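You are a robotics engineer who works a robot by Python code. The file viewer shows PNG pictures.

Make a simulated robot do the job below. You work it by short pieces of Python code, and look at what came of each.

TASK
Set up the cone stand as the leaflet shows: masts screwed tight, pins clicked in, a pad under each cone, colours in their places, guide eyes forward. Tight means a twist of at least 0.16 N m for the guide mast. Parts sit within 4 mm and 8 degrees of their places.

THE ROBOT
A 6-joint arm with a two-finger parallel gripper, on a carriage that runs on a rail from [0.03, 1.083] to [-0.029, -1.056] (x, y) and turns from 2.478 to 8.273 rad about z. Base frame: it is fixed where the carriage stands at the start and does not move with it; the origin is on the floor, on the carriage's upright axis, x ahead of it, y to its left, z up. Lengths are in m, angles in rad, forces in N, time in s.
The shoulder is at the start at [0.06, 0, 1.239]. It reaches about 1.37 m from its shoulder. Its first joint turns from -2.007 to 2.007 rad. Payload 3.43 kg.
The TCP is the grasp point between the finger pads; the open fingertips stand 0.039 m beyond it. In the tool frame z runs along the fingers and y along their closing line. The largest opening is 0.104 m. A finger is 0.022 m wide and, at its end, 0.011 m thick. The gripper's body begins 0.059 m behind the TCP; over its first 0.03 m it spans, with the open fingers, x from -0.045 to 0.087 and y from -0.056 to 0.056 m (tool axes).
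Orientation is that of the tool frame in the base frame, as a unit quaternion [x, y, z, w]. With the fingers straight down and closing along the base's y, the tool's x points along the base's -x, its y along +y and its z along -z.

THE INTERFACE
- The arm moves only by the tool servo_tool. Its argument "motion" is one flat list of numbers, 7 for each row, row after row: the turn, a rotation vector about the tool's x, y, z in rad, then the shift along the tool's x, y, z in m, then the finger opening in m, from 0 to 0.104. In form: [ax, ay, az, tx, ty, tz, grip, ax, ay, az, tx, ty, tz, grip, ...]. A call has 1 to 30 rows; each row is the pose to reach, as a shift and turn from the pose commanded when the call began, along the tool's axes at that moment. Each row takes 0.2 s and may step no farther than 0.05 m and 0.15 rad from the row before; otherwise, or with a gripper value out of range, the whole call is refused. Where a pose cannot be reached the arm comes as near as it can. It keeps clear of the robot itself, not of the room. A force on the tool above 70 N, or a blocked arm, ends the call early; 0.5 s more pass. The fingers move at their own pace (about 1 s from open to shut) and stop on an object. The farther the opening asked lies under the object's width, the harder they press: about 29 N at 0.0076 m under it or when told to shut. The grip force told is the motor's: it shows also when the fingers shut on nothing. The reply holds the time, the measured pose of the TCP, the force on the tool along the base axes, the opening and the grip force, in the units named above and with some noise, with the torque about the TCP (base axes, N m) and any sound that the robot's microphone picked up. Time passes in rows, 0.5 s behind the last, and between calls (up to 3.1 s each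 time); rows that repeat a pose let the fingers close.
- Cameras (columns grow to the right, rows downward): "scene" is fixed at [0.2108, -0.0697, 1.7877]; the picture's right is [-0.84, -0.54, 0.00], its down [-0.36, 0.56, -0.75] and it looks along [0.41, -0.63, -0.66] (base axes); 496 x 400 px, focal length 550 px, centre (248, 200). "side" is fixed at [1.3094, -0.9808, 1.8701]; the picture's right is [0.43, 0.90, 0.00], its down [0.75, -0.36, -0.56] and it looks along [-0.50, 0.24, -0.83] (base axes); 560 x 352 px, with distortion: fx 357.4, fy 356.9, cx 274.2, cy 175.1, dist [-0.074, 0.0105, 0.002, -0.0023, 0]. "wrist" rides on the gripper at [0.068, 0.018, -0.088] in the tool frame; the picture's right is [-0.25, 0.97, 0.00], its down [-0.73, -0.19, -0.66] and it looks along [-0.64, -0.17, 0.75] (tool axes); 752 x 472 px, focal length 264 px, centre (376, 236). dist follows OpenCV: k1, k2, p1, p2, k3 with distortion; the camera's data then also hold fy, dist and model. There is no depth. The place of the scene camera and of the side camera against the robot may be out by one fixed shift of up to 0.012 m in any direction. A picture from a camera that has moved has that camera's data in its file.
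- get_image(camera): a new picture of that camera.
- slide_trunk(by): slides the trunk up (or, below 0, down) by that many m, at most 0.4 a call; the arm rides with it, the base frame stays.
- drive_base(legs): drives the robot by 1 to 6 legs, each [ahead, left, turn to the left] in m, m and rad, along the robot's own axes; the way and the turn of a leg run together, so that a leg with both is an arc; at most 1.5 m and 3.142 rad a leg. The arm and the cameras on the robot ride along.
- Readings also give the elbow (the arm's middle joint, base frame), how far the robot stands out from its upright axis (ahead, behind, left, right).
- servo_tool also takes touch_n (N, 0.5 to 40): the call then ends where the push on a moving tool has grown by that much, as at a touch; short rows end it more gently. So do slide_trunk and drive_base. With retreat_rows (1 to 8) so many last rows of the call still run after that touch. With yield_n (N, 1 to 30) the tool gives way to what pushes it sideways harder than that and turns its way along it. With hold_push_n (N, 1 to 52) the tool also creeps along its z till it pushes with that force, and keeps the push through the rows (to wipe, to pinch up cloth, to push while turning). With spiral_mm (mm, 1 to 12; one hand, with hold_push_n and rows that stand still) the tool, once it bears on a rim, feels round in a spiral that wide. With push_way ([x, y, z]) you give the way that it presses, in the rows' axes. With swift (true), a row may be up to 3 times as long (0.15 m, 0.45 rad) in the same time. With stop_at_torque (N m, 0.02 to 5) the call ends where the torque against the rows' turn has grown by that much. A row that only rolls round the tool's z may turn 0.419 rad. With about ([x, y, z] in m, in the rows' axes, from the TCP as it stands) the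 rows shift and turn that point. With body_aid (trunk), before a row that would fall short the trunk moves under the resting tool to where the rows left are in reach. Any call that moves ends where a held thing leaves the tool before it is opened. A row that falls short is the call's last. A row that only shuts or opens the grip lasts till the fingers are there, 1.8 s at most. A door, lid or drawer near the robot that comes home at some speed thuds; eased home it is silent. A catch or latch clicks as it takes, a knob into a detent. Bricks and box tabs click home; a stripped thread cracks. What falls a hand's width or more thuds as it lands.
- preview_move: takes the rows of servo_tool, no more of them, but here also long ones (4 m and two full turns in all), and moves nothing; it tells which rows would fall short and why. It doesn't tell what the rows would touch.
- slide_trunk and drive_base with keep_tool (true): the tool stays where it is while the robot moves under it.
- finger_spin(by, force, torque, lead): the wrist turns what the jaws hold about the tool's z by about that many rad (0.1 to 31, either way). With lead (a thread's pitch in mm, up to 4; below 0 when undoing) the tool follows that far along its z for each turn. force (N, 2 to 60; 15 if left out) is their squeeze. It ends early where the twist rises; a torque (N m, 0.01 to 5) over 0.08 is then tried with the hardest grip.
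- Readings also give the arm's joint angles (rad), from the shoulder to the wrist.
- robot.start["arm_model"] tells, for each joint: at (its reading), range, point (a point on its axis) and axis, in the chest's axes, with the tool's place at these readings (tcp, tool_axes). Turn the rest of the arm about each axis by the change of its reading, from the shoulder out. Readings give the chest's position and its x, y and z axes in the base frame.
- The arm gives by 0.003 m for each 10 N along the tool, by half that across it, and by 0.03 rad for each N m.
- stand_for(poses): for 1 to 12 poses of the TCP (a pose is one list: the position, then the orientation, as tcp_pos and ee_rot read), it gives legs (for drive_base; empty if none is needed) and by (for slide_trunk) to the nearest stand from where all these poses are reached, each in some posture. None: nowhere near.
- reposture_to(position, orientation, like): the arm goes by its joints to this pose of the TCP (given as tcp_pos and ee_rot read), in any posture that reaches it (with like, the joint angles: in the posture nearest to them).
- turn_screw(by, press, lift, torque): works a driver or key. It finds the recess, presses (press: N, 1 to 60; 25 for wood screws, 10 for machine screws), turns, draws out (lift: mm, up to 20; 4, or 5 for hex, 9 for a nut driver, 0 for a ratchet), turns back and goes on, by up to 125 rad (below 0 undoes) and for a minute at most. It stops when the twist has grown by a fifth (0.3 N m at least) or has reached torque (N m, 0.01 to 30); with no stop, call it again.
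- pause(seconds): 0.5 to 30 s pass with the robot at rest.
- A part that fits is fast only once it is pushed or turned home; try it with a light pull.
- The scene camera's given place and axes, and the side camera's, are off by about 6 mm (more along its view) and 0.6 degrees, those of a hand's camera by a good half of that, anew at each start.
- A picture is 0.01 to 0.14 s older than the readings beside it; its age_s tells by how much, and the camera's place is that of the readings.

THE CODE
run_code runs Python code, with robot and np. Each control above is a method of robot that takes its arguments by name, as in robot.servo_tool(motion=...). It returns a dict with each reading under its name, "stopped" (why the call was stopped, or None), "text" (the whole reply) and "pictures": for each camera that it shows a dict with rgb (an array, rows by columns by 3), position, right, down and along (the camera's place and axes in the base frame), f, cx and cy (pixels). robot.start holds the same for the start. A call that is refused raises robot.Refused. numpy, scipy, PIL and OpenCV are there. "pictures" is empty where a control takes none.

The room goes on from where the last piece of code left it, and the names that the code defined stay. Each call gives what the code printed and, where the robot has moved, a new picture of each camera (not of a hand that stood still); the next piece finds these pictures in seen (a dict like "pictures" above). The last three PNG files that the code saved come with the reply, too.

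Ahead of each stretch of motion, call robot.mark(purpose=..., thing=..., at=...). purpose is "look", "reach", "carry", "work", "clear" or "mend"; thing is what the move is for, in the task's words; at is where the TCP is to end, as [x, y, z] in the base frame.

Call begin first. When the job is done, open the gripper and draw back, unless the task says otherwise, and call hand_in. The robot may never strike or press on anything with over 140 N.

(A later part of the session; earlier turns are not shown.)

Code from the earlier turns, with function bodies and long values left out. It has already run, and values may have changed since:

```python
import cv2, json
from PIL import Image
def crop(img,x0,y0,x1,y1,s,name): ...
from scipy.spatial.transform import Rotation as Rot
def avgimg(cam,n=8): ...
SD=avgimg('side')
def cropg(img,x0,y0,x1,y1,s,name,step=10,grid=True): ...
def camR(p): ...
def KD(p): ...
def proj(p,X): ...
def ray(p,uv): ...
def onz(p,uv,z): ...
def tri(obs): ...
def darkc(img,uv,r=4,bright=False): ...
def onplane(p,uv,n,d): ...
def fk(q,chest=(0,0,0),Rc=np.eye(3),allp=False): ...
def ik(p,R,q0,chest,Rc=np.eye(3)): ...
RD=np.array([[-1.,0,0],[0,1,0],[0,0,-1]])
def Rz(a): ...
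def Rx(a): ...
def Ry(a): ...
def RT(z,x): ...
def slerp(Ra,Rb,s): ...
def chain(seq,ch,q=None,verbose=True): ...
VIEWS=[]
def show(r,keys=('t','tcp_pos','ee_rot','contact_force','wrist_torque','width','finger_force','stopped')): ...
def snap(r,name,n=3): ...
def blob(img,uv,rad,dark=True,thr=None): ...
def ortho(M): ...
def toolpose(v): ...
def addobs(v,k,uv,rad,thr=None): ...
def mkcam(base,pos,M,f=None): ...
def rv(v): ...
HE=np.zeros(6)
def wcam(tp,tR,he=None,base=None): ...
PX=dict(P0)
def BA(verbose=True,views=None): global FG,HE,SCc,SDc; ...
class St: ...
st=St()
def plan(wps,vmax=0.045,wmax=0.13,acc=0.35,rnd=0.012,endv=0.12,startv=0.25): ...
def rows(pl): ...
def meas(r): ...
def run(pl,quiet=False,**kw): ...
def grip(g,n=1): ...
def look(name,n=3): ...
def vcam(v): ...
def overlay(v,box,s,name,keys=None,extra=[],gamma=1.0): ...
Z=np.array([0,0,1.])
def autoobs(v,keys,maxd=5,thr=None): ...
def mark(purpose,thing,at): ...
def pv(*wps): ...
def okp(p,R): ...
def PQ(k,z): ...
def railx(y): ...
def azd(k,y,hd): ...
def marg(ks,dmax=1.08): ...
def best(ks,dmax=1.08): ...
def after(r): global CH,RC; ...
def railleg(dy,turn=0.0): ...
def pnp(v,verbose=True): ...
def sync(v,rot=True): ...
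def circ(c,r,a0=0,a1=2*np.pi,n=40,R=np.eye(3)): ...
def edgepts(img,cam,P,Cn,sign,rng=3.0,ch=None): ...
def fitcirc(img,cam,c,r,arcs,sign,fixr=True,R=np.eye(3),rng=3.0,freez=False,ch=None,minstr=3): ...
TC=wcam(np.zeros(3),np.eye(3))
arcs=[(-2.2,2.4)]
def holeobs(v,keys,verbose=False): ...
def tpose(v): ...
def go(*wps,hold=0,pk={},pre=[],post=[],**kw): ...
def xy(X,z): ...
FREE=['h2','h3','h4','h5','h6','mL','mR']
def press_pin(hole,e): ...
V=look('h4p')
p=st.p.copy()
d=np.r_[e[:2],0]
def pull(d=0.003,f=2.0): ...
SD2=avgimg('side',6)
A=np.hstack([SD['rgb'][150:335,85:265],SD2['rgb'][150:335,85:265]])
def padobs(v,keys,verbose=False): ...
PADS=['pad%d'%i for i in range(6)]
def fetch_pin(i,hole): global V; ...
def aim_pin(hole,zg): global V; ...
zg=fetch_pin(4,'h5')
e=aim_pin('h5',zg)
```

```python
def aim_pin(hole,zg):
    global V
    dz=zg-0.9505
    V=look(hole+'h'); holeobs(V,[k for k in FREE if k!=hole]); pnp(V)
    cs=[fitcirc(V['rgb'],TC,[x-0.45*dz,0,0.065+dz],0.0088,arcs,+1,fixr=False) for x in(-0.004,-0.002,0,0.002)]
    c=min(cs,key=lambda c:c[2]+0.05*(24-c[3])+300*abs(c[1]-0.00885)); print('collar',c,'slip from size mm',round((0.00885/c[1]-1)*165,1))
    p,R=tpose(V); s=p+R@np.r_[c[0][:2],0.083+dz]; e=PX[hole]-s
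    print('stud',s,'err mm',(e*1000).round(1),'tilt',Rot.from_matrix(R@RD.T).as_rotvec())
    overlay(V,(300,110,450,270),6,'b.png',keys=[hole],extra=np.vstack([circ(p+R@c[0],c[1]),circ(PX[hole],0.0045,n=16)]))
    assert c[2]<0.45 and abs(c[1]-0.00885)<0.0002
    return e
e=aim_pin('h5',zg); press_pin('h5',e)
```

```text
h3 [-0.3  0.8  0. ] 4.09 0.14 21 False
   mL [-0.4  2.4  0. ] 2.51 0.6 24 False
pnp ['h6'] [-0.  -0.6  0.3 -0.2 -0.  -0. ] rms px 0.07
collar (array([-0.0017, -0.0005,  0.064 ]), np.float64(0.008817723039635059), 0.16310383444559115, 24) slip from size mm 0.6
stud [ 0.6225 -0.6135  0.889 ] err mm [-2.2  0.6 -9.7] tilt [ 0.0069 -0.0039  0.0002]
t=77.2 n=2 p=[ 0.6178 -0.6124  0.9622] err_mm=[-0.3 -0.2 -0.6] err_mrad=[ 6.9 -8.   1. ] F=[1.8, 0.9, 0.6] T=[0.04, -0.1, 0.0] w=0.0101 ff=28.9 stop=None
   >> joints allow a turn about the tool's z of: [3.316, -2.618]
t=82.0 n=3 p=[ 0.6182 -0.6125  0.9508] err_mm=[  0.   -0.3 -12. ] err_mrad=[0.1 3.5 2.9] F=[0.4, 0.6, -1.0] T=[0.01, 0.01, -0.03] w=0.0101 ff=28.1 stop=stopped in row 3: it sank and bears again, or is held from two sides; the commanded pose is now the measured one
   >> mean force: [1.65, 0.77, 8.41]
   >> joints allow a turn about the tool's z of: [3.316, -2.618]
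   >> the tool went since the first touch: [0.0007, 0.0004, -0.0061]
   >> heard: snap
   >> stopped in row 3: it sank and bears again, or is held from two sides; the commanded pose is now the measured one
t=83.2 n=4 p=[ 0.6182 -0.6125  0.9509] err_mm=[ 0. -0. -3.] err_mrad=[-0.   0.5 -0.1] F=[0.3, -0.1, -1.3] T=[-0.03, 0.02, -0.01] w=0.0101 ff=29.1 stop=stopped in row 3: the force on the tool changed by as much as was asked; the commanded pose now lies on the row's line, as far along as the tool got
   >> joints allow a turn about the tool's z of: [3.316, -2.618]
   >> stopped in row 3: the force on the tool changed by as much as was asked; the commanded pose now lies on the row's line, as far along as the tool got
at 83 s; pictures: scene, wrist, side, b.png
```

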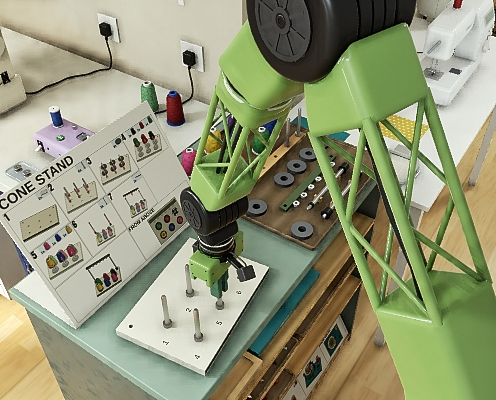

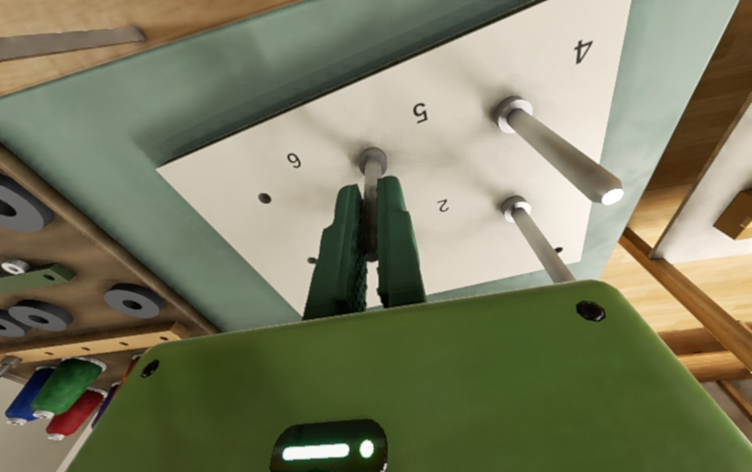

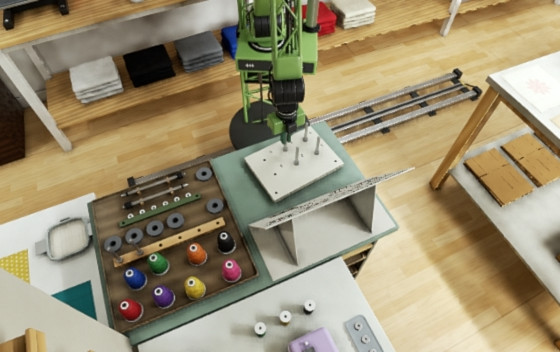

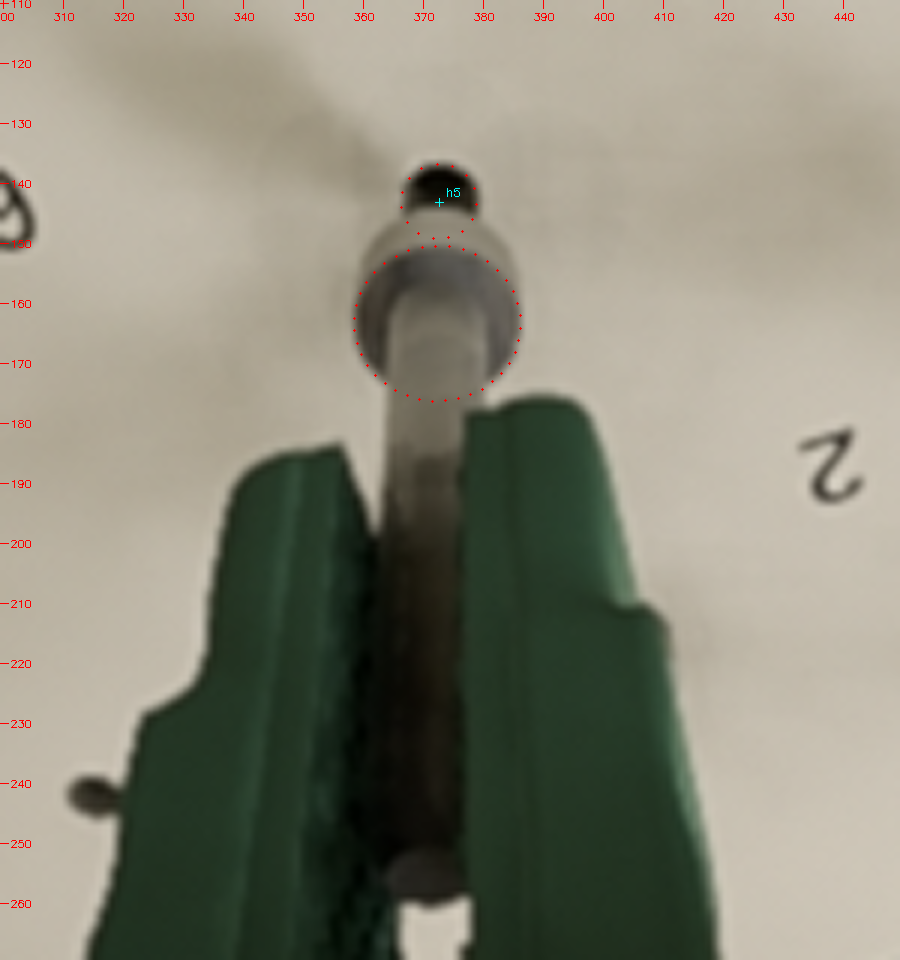

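```python
def sync(v,rot=0.5):
    p,R=tpose(v); st.p=p
    if rot: st.R=slerp(st.R,R,float(rot))
zg=fetch_pin(5,'h3'); e=aim_pin('h3',zg)
```

```text
t=83.8 n=1 p=[ 0.6182 -0.6125  0.951 ] err_mm=[-0.   0.   0.1] err_mrad=[-0.   0.5 -0.1] F=[-0.1, 0.3, 0.5] T=[0.02, 0.01, 0.0] w=0.0255 ff=0.0 stop=None
   >> mean force: [0.1, 0.02, 0.19]
   >> joints allow a turn about the tool's z of: [3.316, -2.618]
t=87.5 n=17 p=[ 0.7776 -1.1683  0.9913] err_mm=[ 0.7 -2.  -0.7] err_mrad=[-0.2  4.2  3.9] F=[0.5, -0.1, 0.2] T=[-0.03, 0.01, 0.02] w=0.0255 ff=0.0 stop=None
   >> joints allow a turn about the tool's z of: [3.665, -2.094]
   pad4 [ 0.4 -1.8  0. ] 9.4 0.08 24 True
   pad5 [ 0.5 -1.8  0. ] 9.44 0.13 24 True
pnp ['pad4', 'pad5'] [-0.4  1.7 -0.1  0.3  0.1 -0.3] rms px 0.06
t=89.0 n=5 p=[ 0.7767 -1.1678  0.9497] err_mm=[-0.2 -1.4 -0.3] err_mrad=[ 3.5 -1.  -2.5] F=[0.6, -0.6, -0.7] T=[0.04, 0.0, 0.04] w=0.0224 ff=0.0 stop=None
   >> joints allow a turn about the tool's z of: [3.665, -2.094]
t=89.7 n=1 p=[ 0.7768 -1.1678  0.9495] err_mm=[-0.1 -1.5 -0.5] err_mrad=[ 3.5 -0.9 -2.5] F=[1.1, 0.5, 0.5] T=[-0.06, 0.02, -0.02] w=0.0099 ff=28.6 stop=None
   >> mean force: [0.17, -0.31, -0.12]
   >> joints allow a turn about the tool's z of: [3.665, -2.094]
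t=93.8 n=18 p=[ 0.7013 -0.6904  0.9697] err_mm=[ 2.6 -0.3 -1.3] err_mrad=[ 3.4 -1.3 -2.2] F=[0.8, 0.5, -0.3] T=[0.04, 0.0, 0.0] w=0.0099 ff=28.7 stop=None
   >> joints allow a turn about the tool's z of: [3.316, -2.618]
code25:31: RuntimeWarning: Mean of empty slice.
  return c,r,float(np.sqrt((s.fun[:-4]**2).mean())),int(w.sum())
numpy/_core/_methods.py:144: RuntimeWarning: invalid value encountered in scalar divide
  ret = ret.dtype.type(ret / rcount)
   mR [0. 0. 0.] 3.7 nan 0 False
pnp ['h6', 'mL'] [-0.4 -0.1 -0.2 -0.2  0.1 -0.5] rms px 0.05
collar (array([-0.0011, -0.0005,  0.064 ]), np.float64(0.00882786521257972), 0.20808592455060165, 24) slip from size mm 0.4
stud [ 0.7021 -0.6907  0.8875] err mm [-3.3  0.6 -8.1] tilt [ 0.0032 -0.0012 -0.0027]
at 94 s; pictures: scene, wrist, side, b.png
```

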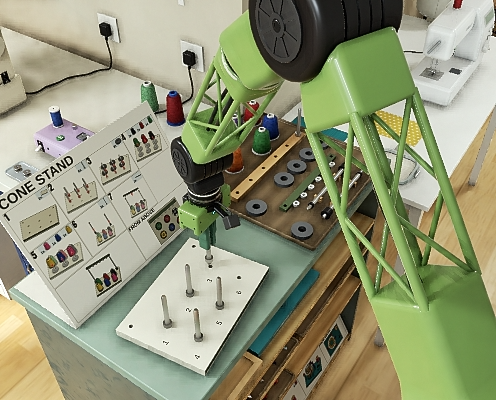

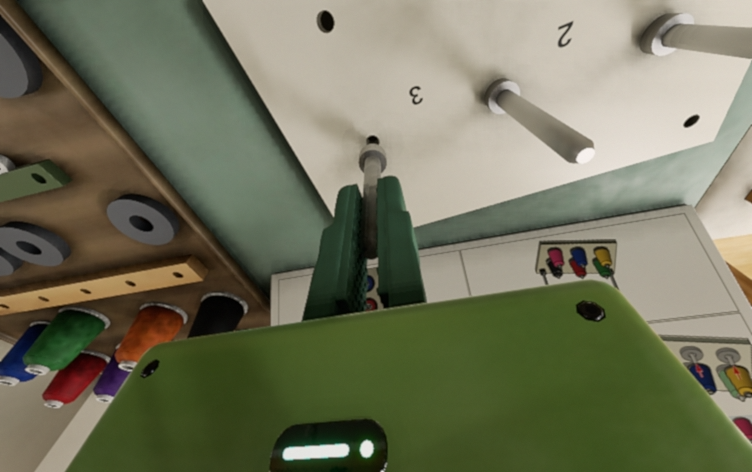

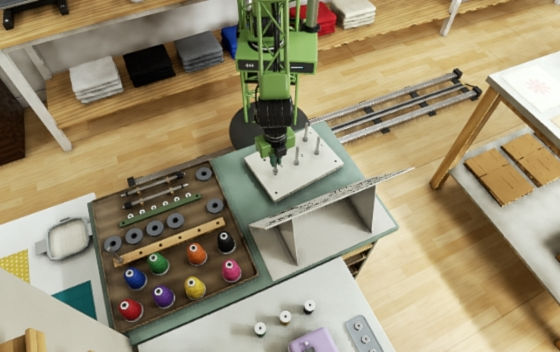

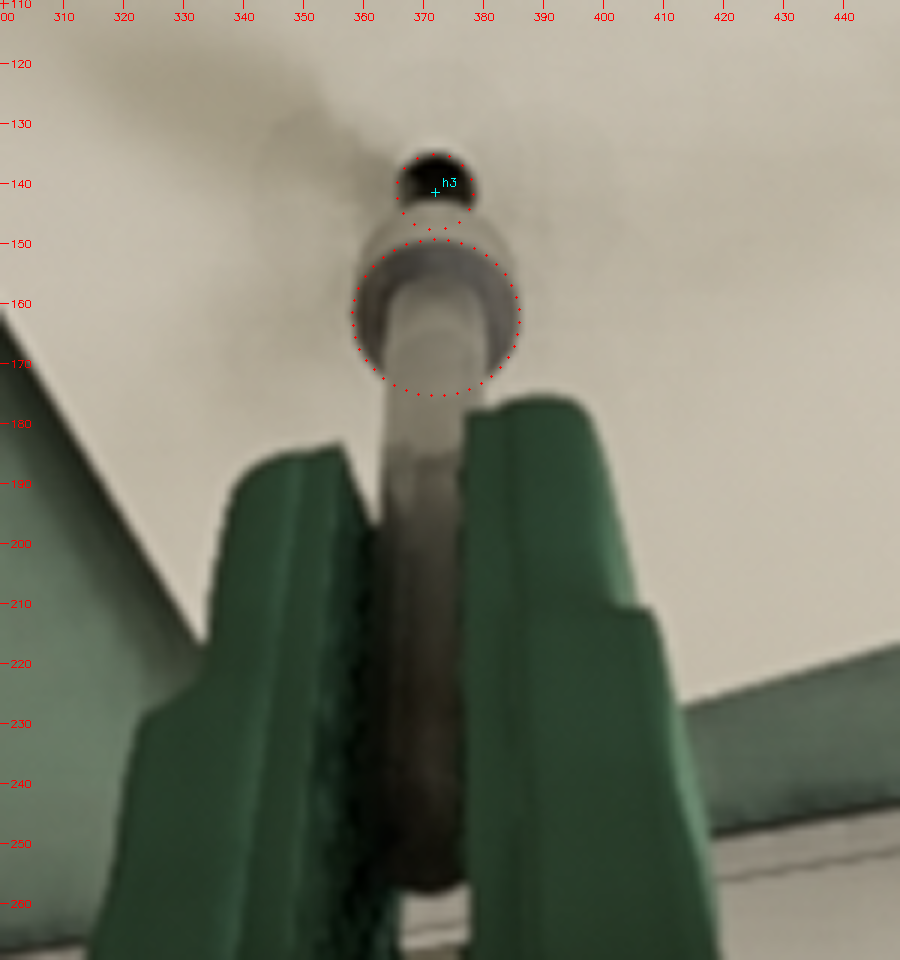

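```python
import warnings; warnings.filterwarnings('ignore')
press_pin('h3',e)
zg=fetch_pin(6,'h6'); e=aim_pin('h6',zg)
```

```text
t=94.6 n=2 p=[ 0.6974 -0.6891  0.9647] err_mm=[2.  0.3 0.3] err_mrad=[ 2.9  0.1 -1.4] F=[-0.2, 0.5, -0.6] T=[0.03, 0.04, 0.01] w=0.0099 ff=28.5 stop=None
   >> joints allow a turn about the tool's z of: [3.316, -2.618]
t=101.8 n=3 p=[ 0.6974 -0.6907  0.951 ] err_mm=[  2.   -1.2 -13.4] err_mrad=[19.7  3.1 -0. ] F=[-1.4, 0.8, 1.1] T=[0.04, 0.12, -0.01] w=0.0099 ff=29.2 stop=stopped in row 3: it sank and bears again, or is held from two sides; the commanded pose is now the measured one
   >> mean force: [0.05, 0.82, 7.74]
   >> joints allow a turn about the tool's z of: [3.316, -2.443]
   >> the tool went since the first touch: [-0.0005, -0.0013, -0.0064]
   >> heard: snap
   >> stopped in row 3: it sank and bears again, or is held from two sides; the commanded pose is now the measured one
t=102.9 n=4 p=[ 0.6976 -0.6905  0.9512] err_mm=[ 0.2  0.2 -2.8] err_mrad=[-2.5 -0.3 -0.4] F=[0.2, -0.1, -1.3] T=[-0.03, 0.1, -0.02] w=0.0099 ff=29.4 stop=stopped in row 3: the force on the tool changed by as much as was asked; the commanded pose now lies on the row's line, as far along as the tool got
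   >> joints allow a turn about the tool's z of: [3.316, -2.443]
   >> stopped in row 3: the force on the tool changed by as much as was asked; the commanded pose now lies on the row's line, as far along as the tool got
t=103.7 n=1 p=[ 0.6977 -0.6909  0.9507] err_mm=[ 0.1 -0.4 -0.4] err_mrad=[-2.5 -1.1 -1.2] F=[0.1, 0.2, 0.0] T=[0.0, 0.01, 0.02] w=0.0259 ff=0.0 stop=None
   >> mean force: [-0.38, 0.06, -0.04]
   >> joints allow a turn about the tool's z of: [3.316, -2.443]
t=107.6 n=17 p=[ 0.7743 -1.2291  0.9935] err_mm=[-0.7 -3.   1.5] err_mrad=[-1.8 -2.4  0.7] F=[0.3, -0.5, -0.2] T=[0.0, 0.02, -0.01] w=0.0259 ff=0.1 stop=None
   >> joints allow a turn about the tool's z of: [3.84, -2.094]
   pad5 [-0.1 -1.1  0. ] 9.4 0.13 24 True
pnp ['pad5'] [ 0.1  1.  -0.1  0.3 -0.  -0.1] rms px 0.06
t=109.1 n=5 p=[ 0.7752 -1.2237  0.9503] err_mm=[0.1 2.4 0.3] err_mrad=[-3.8 -4.1 -0.8] F=[0.6, -0.1, 0.8] T=[0.01, 0.01, 0.01] w=0.0219 ff=0.1 stop=None
   >> joints allow a turn about the tool's z of: [3.84, -2.094]
t=109.9 n=1 p=[ 0.7746 -1.2254  0.9492] err_mm=[-0.4  0.7 -0.8] err_mrad=[-7.  -0.9 -0.2] F=[-0.3, -2.6, -0.3] T=[-0.22, 0.05, 0.02] w=0.0098 ff=29.7 stop=None
   >> mean force: [0.05, -1.23, 0.28]
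   >> joints allow a turn about the tool's z of: [3.84, -2.094]
t=114.2 n=19 p=[ 0.6302 -0.697   0.9696] err_mm=[ 1.1  0.3 -1.4] err_mrad=[-3.8 -1.7  0.6] F=[0.0, -0.5, 0.5] T=[-0.01, -0.02, -0.02] w=0.0098 ff=28.3 stop=None
   >> joints allow a turn about the tool's z of: [3.316, -2.443]
   mR [0. 0. 0.] 3.7 nan 0 False
pnp ['mL'] [ 0.1 -0.1 -0.1 -0.1  0.  -0.1] rms px 0.01
collar (array([-0.0011, -0.0004,  0.0637]), np.float64(0.008802231840705646), 0.1591702458976694, 24) slip from size mm 0.9
stud [ 0.6315 -0.6979  0.8878] err mm [-2.3  0.5 -8.5] tilt [-0.0039 -0.0017  0.0005]
at 114 s; pictures: scene, wrist, side, b.png
```

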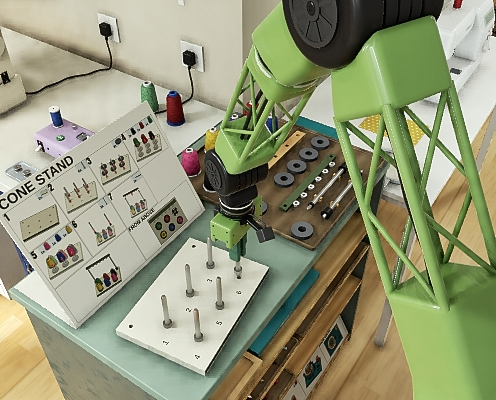

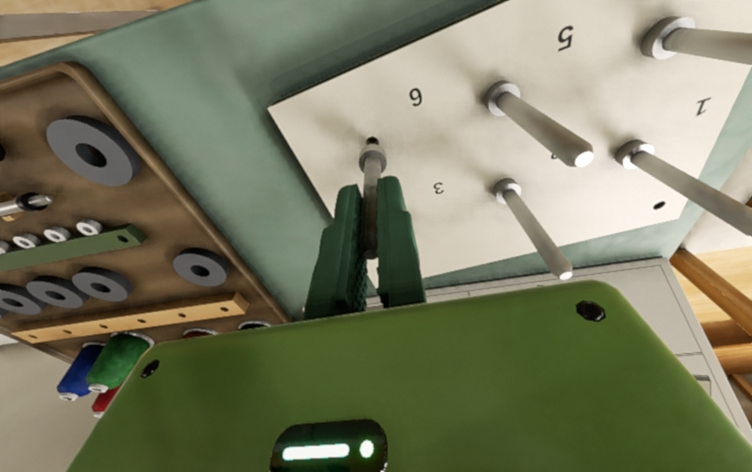

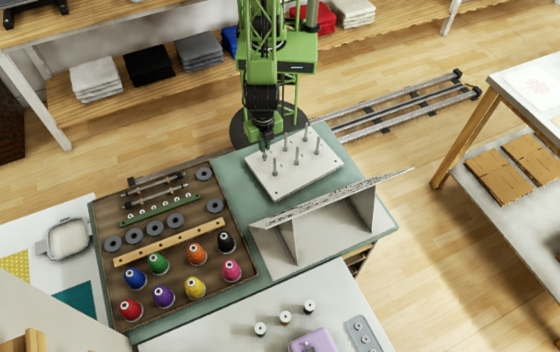

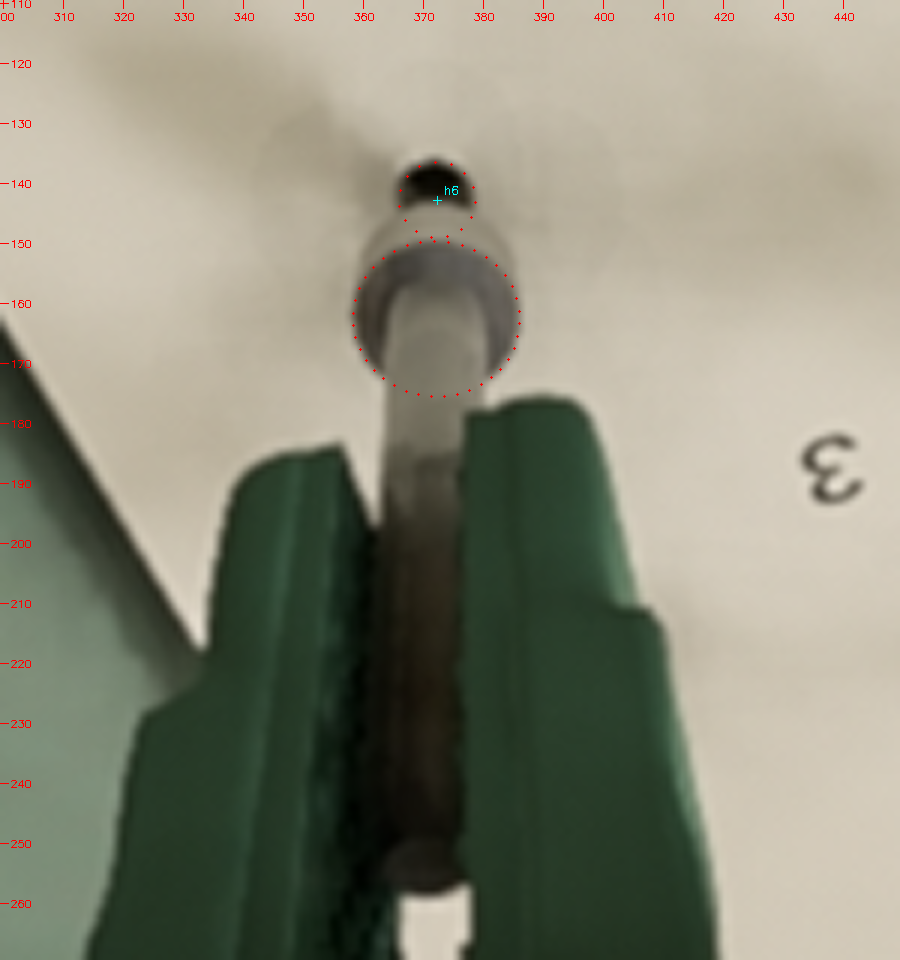

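```python
press_pin('h6',e)
vb={v['name']:v for v in VIEWS}
def topview(v,x0,x1,y0,y1,z,res=0.0004):
    xs=np.arange(x1,x0,-res); ys=np.arange(y1,y0,-res); Yg,Xg=np.meshgrid(ys,xs)
    cam=vcam(v) if 'tp' in v else v
    U=proj(cam,np.c_[Xg.ravel(),Yg.ravel(),np.full(Xg.size,z)]).astype(np.float32)
    im=cv2.remap(v['rgb'],U[:,0].reshape(Xg.shape),U[:,1].reshape(Xg.shape),cv2.INTER_CUBIC)
    im=(255*(im/255.)**0.7).astype(np.uint8).copy()
    for x in np.arange(np.ceil(x0/0.02)*0.02,x1,0.02):
        i=int((x1-x)/res); cv2.line(im,(0,i),(8,i),(255,0,0),1); cv2.putText(im,'%.2f'%x,(10,i+4),0,0.35,(255,0,0),1)
    for y in np.arange(np.ceil(y0/0.02)*0.02,y1,0.02):
        j=int((y1-y)/res); cv2.line(im,(j,0),(j,8),(255,0,0),1); cv2.putText(im,'%.2f'%y,(j-18,20),0,0.35,(255,0,0),1)
    return im
Image.fromarray(topview(vb['drv2'],0.52,0.82,-1.3,-0.84,0.8737,0.00035)).save('a.png')
v=vb['pin1g']; k='pad2'
ex=np.vstack([circ(PX[k],0.027)]+[circ(PX[k]-dz*Z,0.027,1.2,3.0,12) for dz in(0.008,)])
overlay(v,(80,20,220,150),9,'b.png',extra=ex,gamma=0.6)
print(fitcirc(v['rgb'],vcam(v),PX[k],0.027,[(0,6.03)],-1,fixr=False),PX[k])
```

```text
t=115.0 n=2 p=[ 0.6281 -0.6971  0.9619] err_mm=[ 1.3 -0.3 -2.2] err_mrad=[-5.1 -4.6 -1.1] F=[1.0, -1.5, 1.4] T=[-0.13, -0.06, 0.02] w=0.0098 ff=29.1 stop=None
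   >> joints allow a turn about the tool's z of: [3.316, -2.443]
t=119.2 n=3 p=[ 0.6271 -0.6976  0.9517] err_mm=[  0.3  -0.7 -12.4] err_mrad=[ 5.2 -0.1  1.9] F=[0.9, -1.0, -0.3] T=[-0.05, -0.01, -0.02] w=0.0098 ff=28.8 stop=stopped in row 3: it sank and bears again, or is held from two sides; the commanded pose is now the measured one
   >> mean force: [0.73, -0.98, 8.76]
   >> joints allow a turn about the tool's z of: [3.491, -2.443]
   >> the tool went since the first touch: [0.0001, -0.0008, -0.0061]
   >> heard: snap
   >> stopped in row 3: it sank and bears again, or is held from two sides; the commanded pose is now the measured one
t=120.2 n=4 p=[ 0.6272 -0.6976  0.9517] err_mm=[ 0.1 -0.1 -3. ] err_mrad=[ 0.2  0.2 -0.8] F=[0.1, -0.7, -0.2] T=[-0.05, 0.02, 0.0] w=0.0098 ff=28.7 stop=stopped in row 2: the force on the tool changed by as much as was asked; the commanded pose now lies on the row's line, as far along as the tool got
   >> joints allow a turn about the tool's z of: [3.491, -2.443]
   >> stopped in row 2: the force on the tool changed by as much as was asked; the commanded pose now lies on the row's line, as far along as the tool got
(array([ 0.716 , -1.0424,  0.8738]), np.float64(0.02591204657157008), 0.23447475915358082, 24) [ 0.7157 -1.0422  0.8738]
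at 120 s; pictures: scene, wrist, side, a.png, b.png
```

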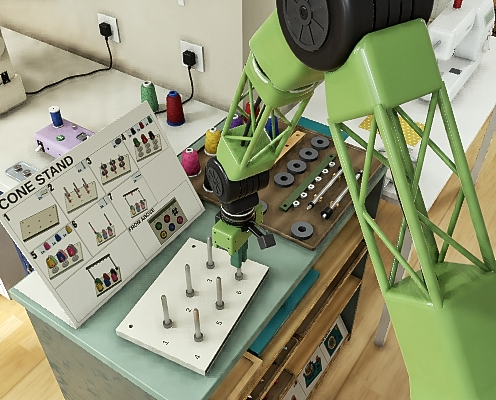

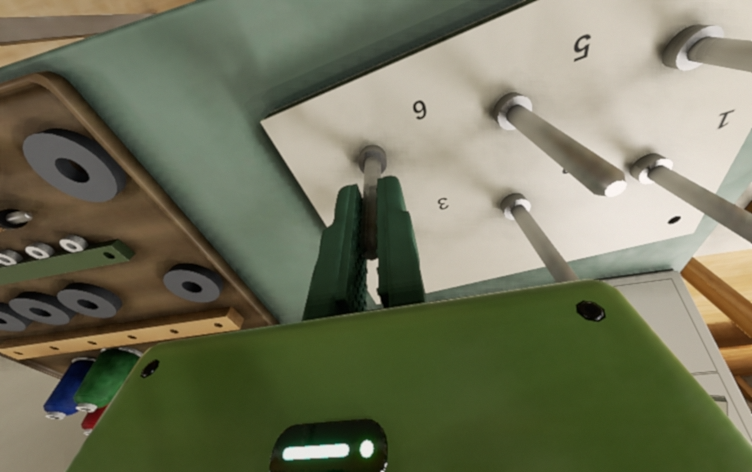

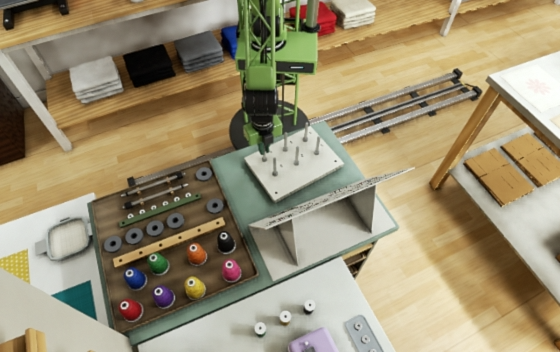

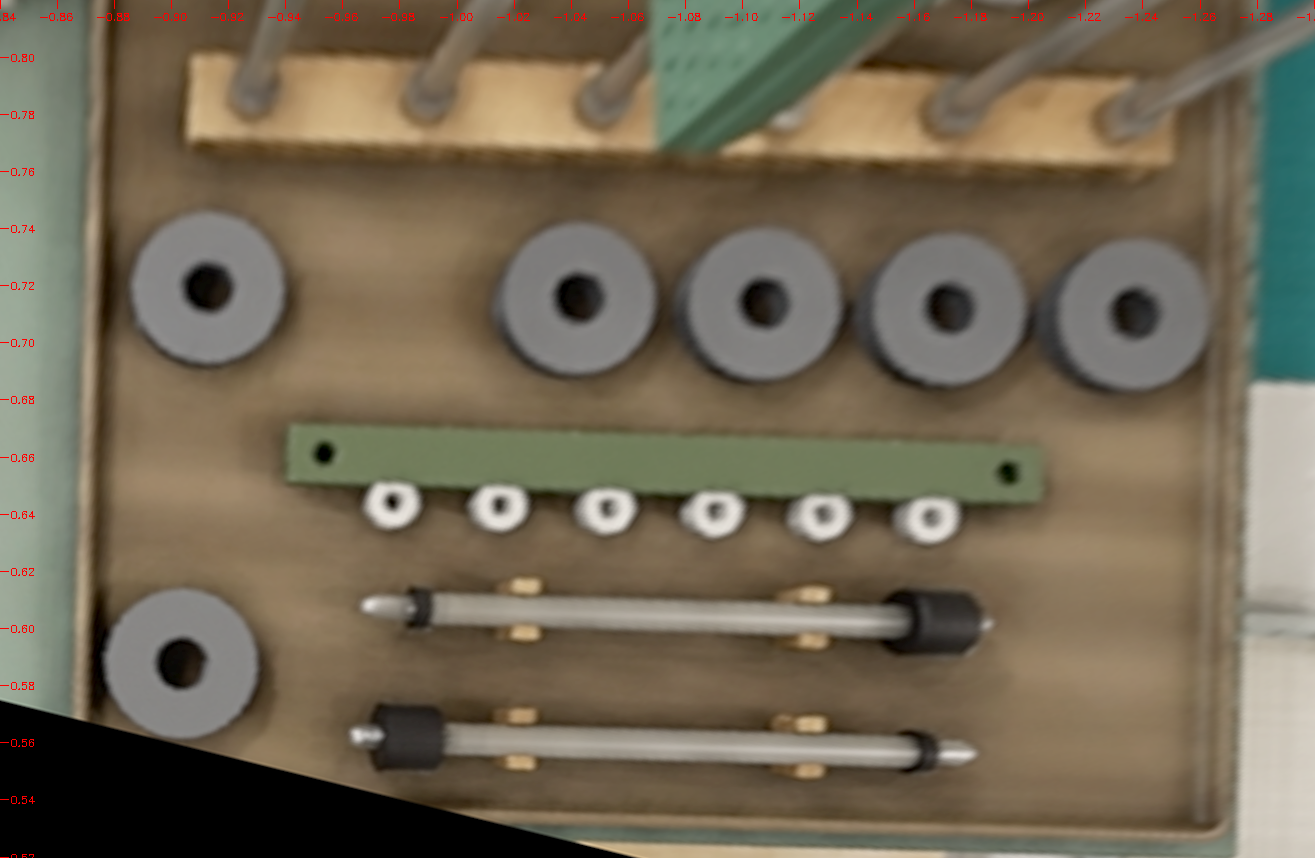

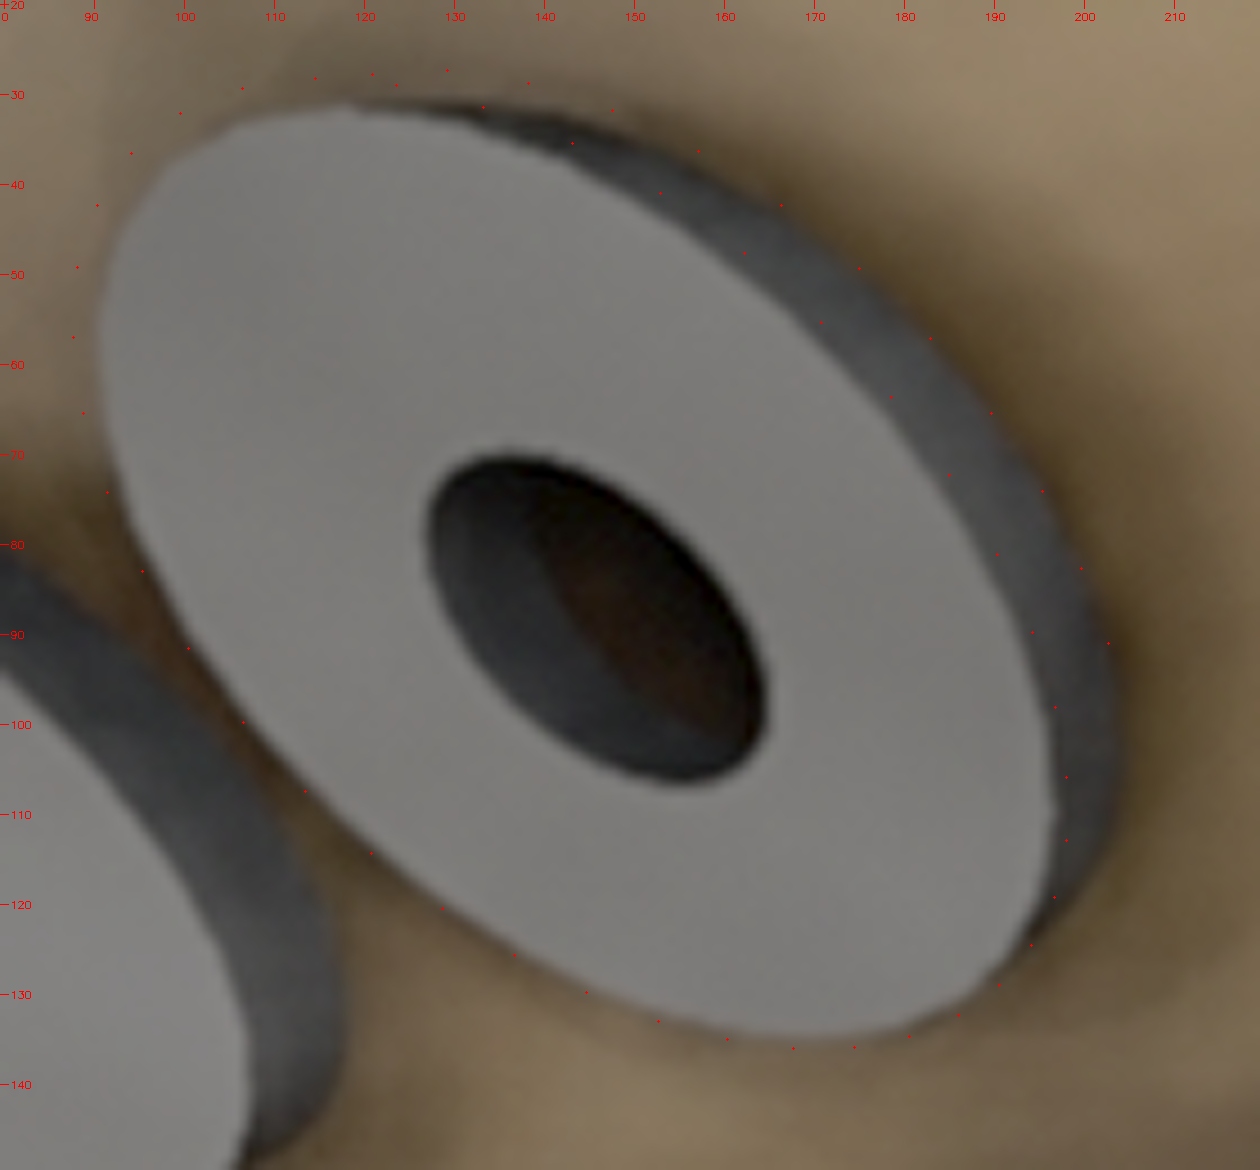

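```python
v=vb['pin1g']; cam=vcam(v); c0=np.array([0.716,-1.0424,0.8738])
for dz in (0.008,0.009,0.010): print(dz,fitcirc(v['rgb'],cam,c0-dz*Z,0.0095,[(-2.3,-0.9)],0,fixr=True,rng=3,minstr=0.5),fitcirc(v['rgb'],cam,c0-dz*Z,0.026,[(1.0,2.6)],0,fixr=True,rng=3,minstr=0.5))
def ztip(w): return 0.039-(0.104-w)/2*0.37
RP=Rz(-np.pi/2-0.03)@RD; RS=Rz(-np.pi/4+0.1)@RD
g=xy(PX['pad5'],0.925)
mark('clear','pin in the base',xy(st.p,1.005))
grip(0.026)
mark('reach','pad',xy(g,0.897))
go((xy(st.p,1.012),RD,0.03),(xy(0.25*st.p+0.75*g,1.0),slerp(RD,RP,0.85),0.06),(xy(g,0.965),RP,0.06),(g,RP,0.06),pk=dict(rnd=0.012))
V=look('pad5h'); padobs(V,['pad5','pad4'],True); pnp(V); print(tpose(V)[0])
overlay(V,(200,0,560,320),4,'b.png',keys=['pad5'],extra=circ(PX['pad5'],0.026),gamma=0.8)
```

```text
0.008 (array([ 0.716 , -1.0411,  0.8658]), 0.0095, 0.4769881531671086, 24) (array([ 0.716 , -1.0417,  0.8658]), 0.026, 0.8439888232476515, 24)
0.009 (array([ 0.716 , -1.0419,  0.8648]), 0.0095, 0.4719494225471903, 24) (array([ 0.7169, -1.0418,  0.8648]), 0.026, 0.8324030754365216, 24)
0.01 (array([ 0.716 , -1.0427,  0.8638]), 0.0095, 0.45805431261034557, 24) (array([ 0.7168, -1.0422,  0.8638]), 0.026, 0.9175960691591641, 24)
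t=120.7 n=1 p=[ 0.6289 -0.6973  0.9518] err_mm=[1.7 0.4 0.1] err_mrad=[-1.   1.5 -0.4] F=[0.3, 0.2, 0.6] T=[-0.01, -0.01, 0.0] w=0.0255 ff=0.1 stop=None
   >> mean force: [0.1, -0.16, -0.02]
   >> joints allow a turn about the tool's z of: [3.491, -2.443]
t=124.7 n=18 p=[ 0.7118 -1.236   0.9232] err_mm=[ 1.5  1.  -1.8] err_mrad=[-0.2  0.1  2.8] F=[0.4, -0.4, -0.4] T=[0.04, 0.0, -0.01] w=0.0595 ff=0.1 stop=None
   >> joints allow a turn about the tool's z of: [2.269, -3.665]
   pad5 [-1.1 -0.9  0. ] 9.4 0.12 24 True
   pad4 [-1.1 -1.1  0. ] 9.49 0.13 24 True
pnp ['pad5', 'pad4'] [ 1.2  1.1  0.2  0.1 -0.1 -0.1] rms px 0.09
[ 0.7129 -1.2349  0.9234]
at 125 s; pictures: scene, wrist, side, b.png
```

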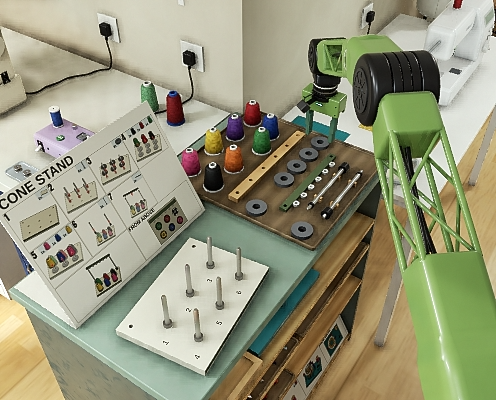

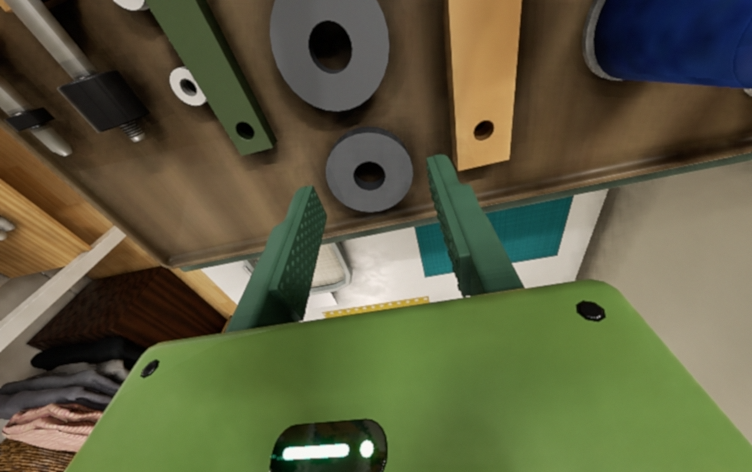

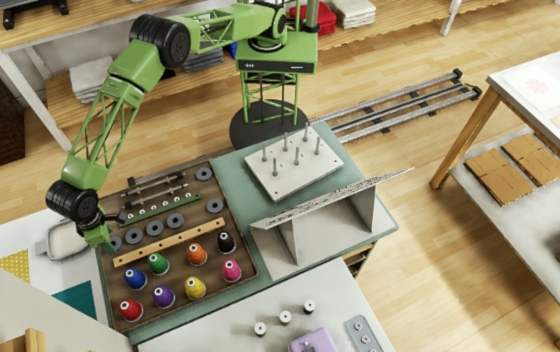

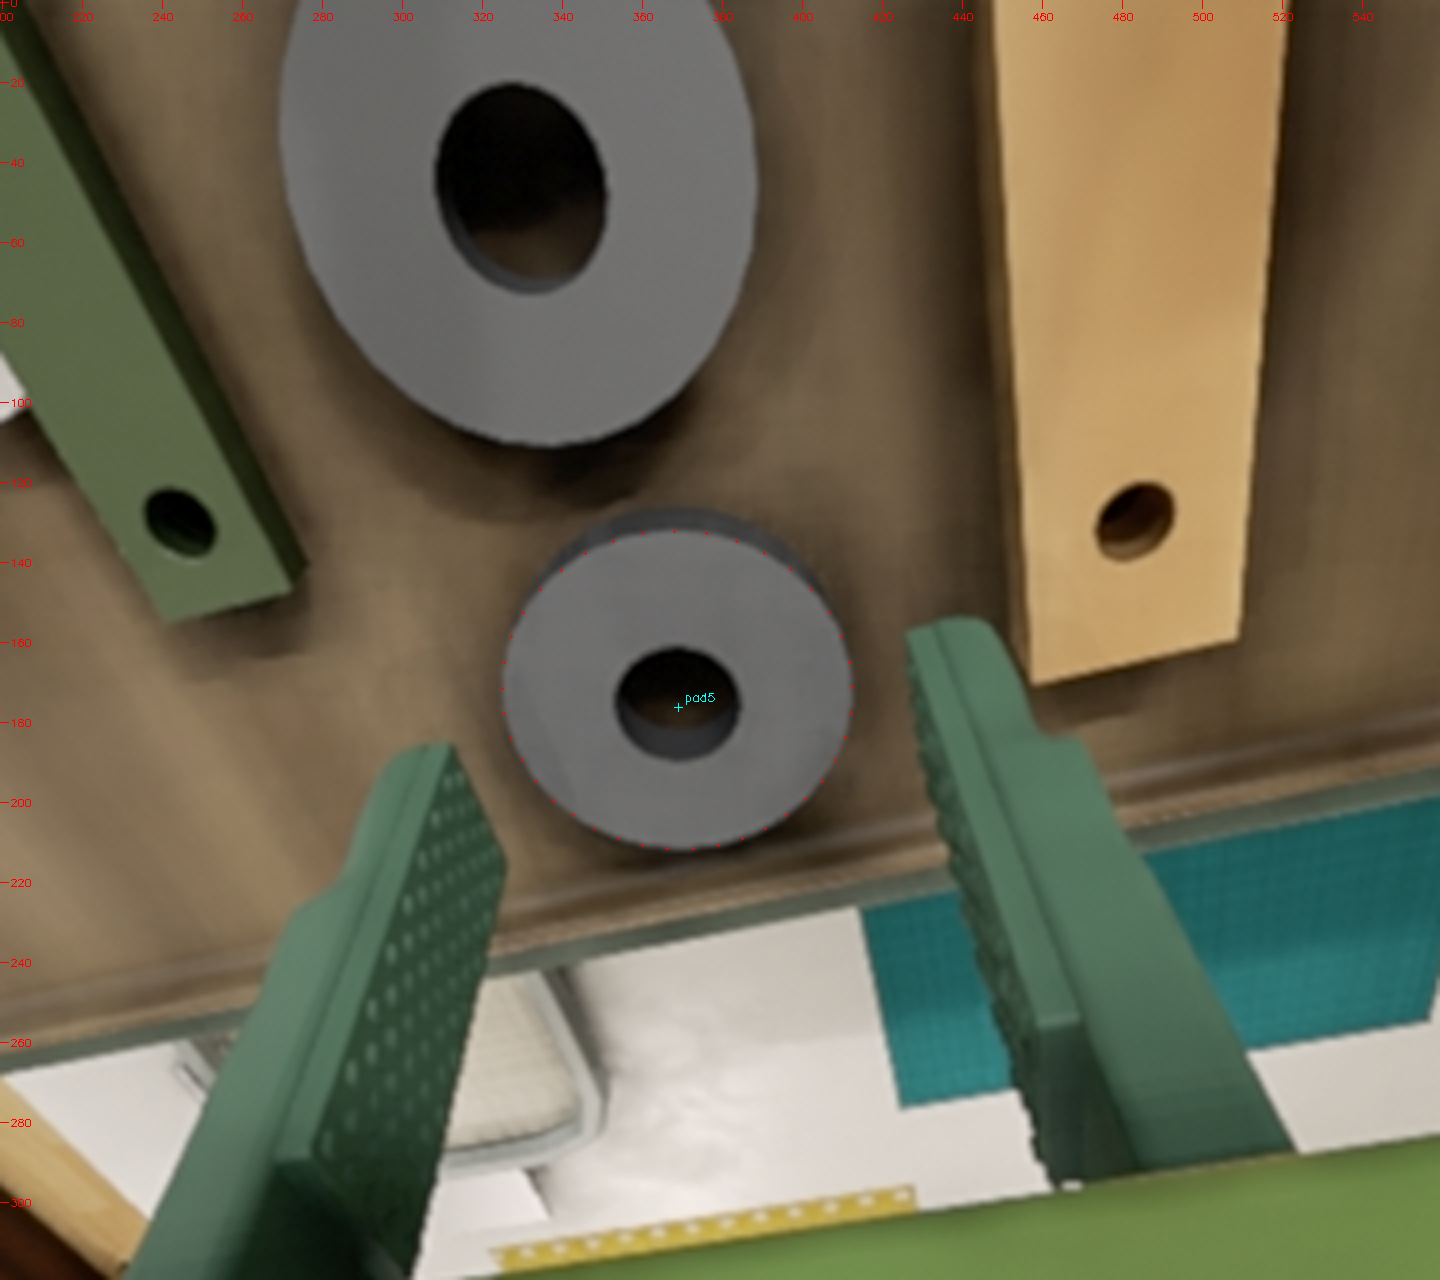

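```python
def barobs(v,keys):
    cam=vcam(v)
    for k in keys:
        c,r,e,n=fitcirc(v['rgb'],cam,PX[k],0.004,[(0,6.03)],+1,fixr=False,rng=4,minstr=2); print(k,((c-PX[k])*1000).round(1),r,e,n)
        if n>=20 and e<0.45: v['obs'][k]=proj(cam,c)[0]
barobs(V,['barB'])
ks=BA(False); print(HE,[ (v['name'],(v['d'][:3]*1000).round(1)) for v in VIEWS[-6:] if 'd' in v])
TC=wcam(np.zeros(3),np.eye(3))
for s,uv in ((1,(312,185.5)),(-1,(325.7,215)),(1,(426,158))): print(onplane(TC,uv,[1,0,0],s*FG[0]),ztip(0.0595))
print(PX['pad5'],tpose(V)[0])
sync(V)
g=xy(PX['pad5'],0.8968)
go((xy(g,0.912),RP,0.06),(g,RP,0.06),pk=dict(rnd=0.003,vmax=0.01),touch_n=6)
```

```text
barB [0.4 0.2 0. ] 0.004553502329499875 0.15831338918955376 24
[ 0.0042  0.0027 -0.0053 -0.0018 -0.0009 -0.0017] [('h5h', array([-0.1, -0.6,  0.2])), ('pin5h', array([-0.3,  0.8, -0.1])), ('h3h', array([-0.4, -0.1, -0.2])), ('pin6h', array([ 0.1,  0.1, -0. ])), ('h6h', array([ 0. , -0.1, -0. ])), ('pad5h', array([ 0.5, -0.2,  0.3]))]
[ 0.0103 -0.0304  0.0304] 0.0307675
[-0.0103 -0.0309  0.0311] 0.0307675
[0.0103 0.0306 0.0306] 0.0307675
[ 0.7097 -1.2378  0.8745] [ 0.7122 -1.2361  0.9234]
t=126.4 n=6 p=[ 0.7086 -1.239   0.8977] err_mm=[-1.1 -1.1  0.9] err_mrad=[ 0.9 -1.7 -3.8] F=[-0.8, 0.7, 1.6] T=[0.03, 0.01, -0.03] w=0.0595 ff=0.0 stop=None
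   >> joints allow a turn about the tool's z of: [2.269, -3.665]
at 126 s; pictures: scene, wrist, side
```

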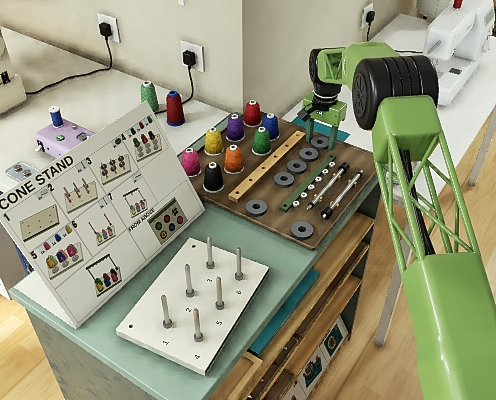

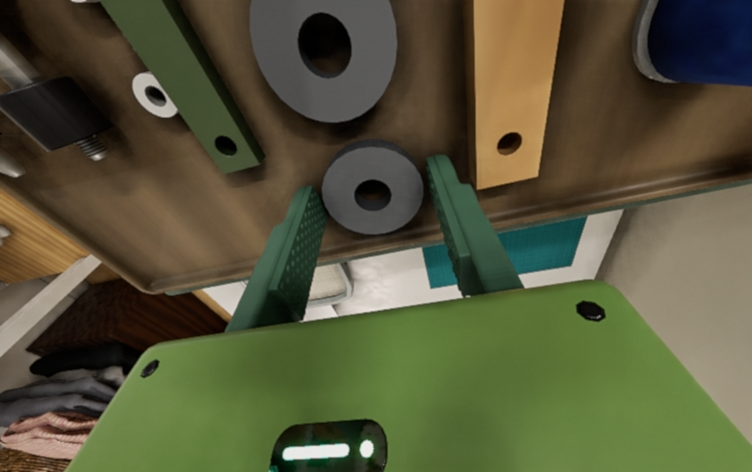

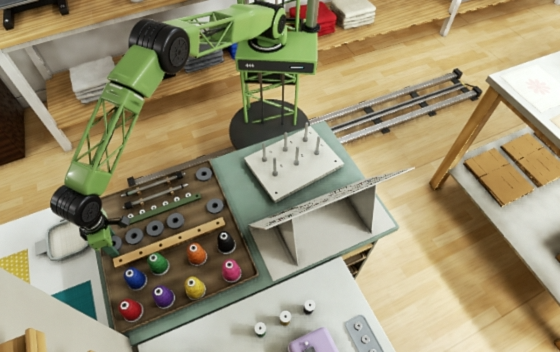

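```python
V=look('pad5g'); padobs(V,['pad5','pad4']); barobs(V,['barB']); pnp(V); print(tpose(V)[0],PX['pad5'],PX['h3'])
zg=tpose(V)[0][2]
grip(0.045)
for i in range(1,7): PX['t%d'%i]=PX['h%d'%i]+0.0868*Z
h=xy(PX['h3'],1.007)
mark('carry','pad onto pin 3',xy(h,0.914))
go((xy(st.p,0.96),RP,None),(xy(0.6*st.p+0.4*h,1.025),slerp(RP,RS,0.45),None),(xy(h,1.027),RS,None),(h,RS,None),pk=dict(rnd=0.01))
V=look('t3h')
overlay(V,(200,0,560,320),4,'b.png',keys=['t%d'%i for i in range(1,7)]+['mL','mR'],gamma=0.8)
```

```text
barB [-1.  -0.7  0. ] 0.004612785919412756 0.18054724023803542 24
pnp ['pad5', 'pad4', 'barB'] [ 0.7  0.5 -0.4 -0.  -0.1 -0.3] rms px 0.05
[ 0.7093 -1.2384  0.8973] [ 0.7097 -1.2378  0.8745] [ 0.6981 -0.6899  0.8802]
t=127.2 n=1 p=[ 0.7085 -1.239   0.8977] err_mm=[-1.2 -1.2  0.9] err_mrad=[ 0.6 -1.2 -3.8] F=[0.1, -1.1, 0.0] T=[-0.01, -0.01, 0.03] w=0.0519 ff=22.9 stop=None
   >> mean force: [-0.21, -0.04, 0.25]
   >> joints allow a turn about the tool's z of: [2.269, -3.665]
t=131.1 n=17 p=[ 0.6984 -0.6909  1.0073] err_mm=[ 0.2 -1.   0.3] err_mrad=[-2.4  0.1 -8.4] F=[0.1, 0.0, -0.2] T=[-0.02, -0.05, -0.03] w=0.0519 ff=22.6 stop=None
   >> joints allow a turn about the tool's z of: [2.618, -3.316]
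at 131 s; pictures: scene, wrist, side, b.png
```

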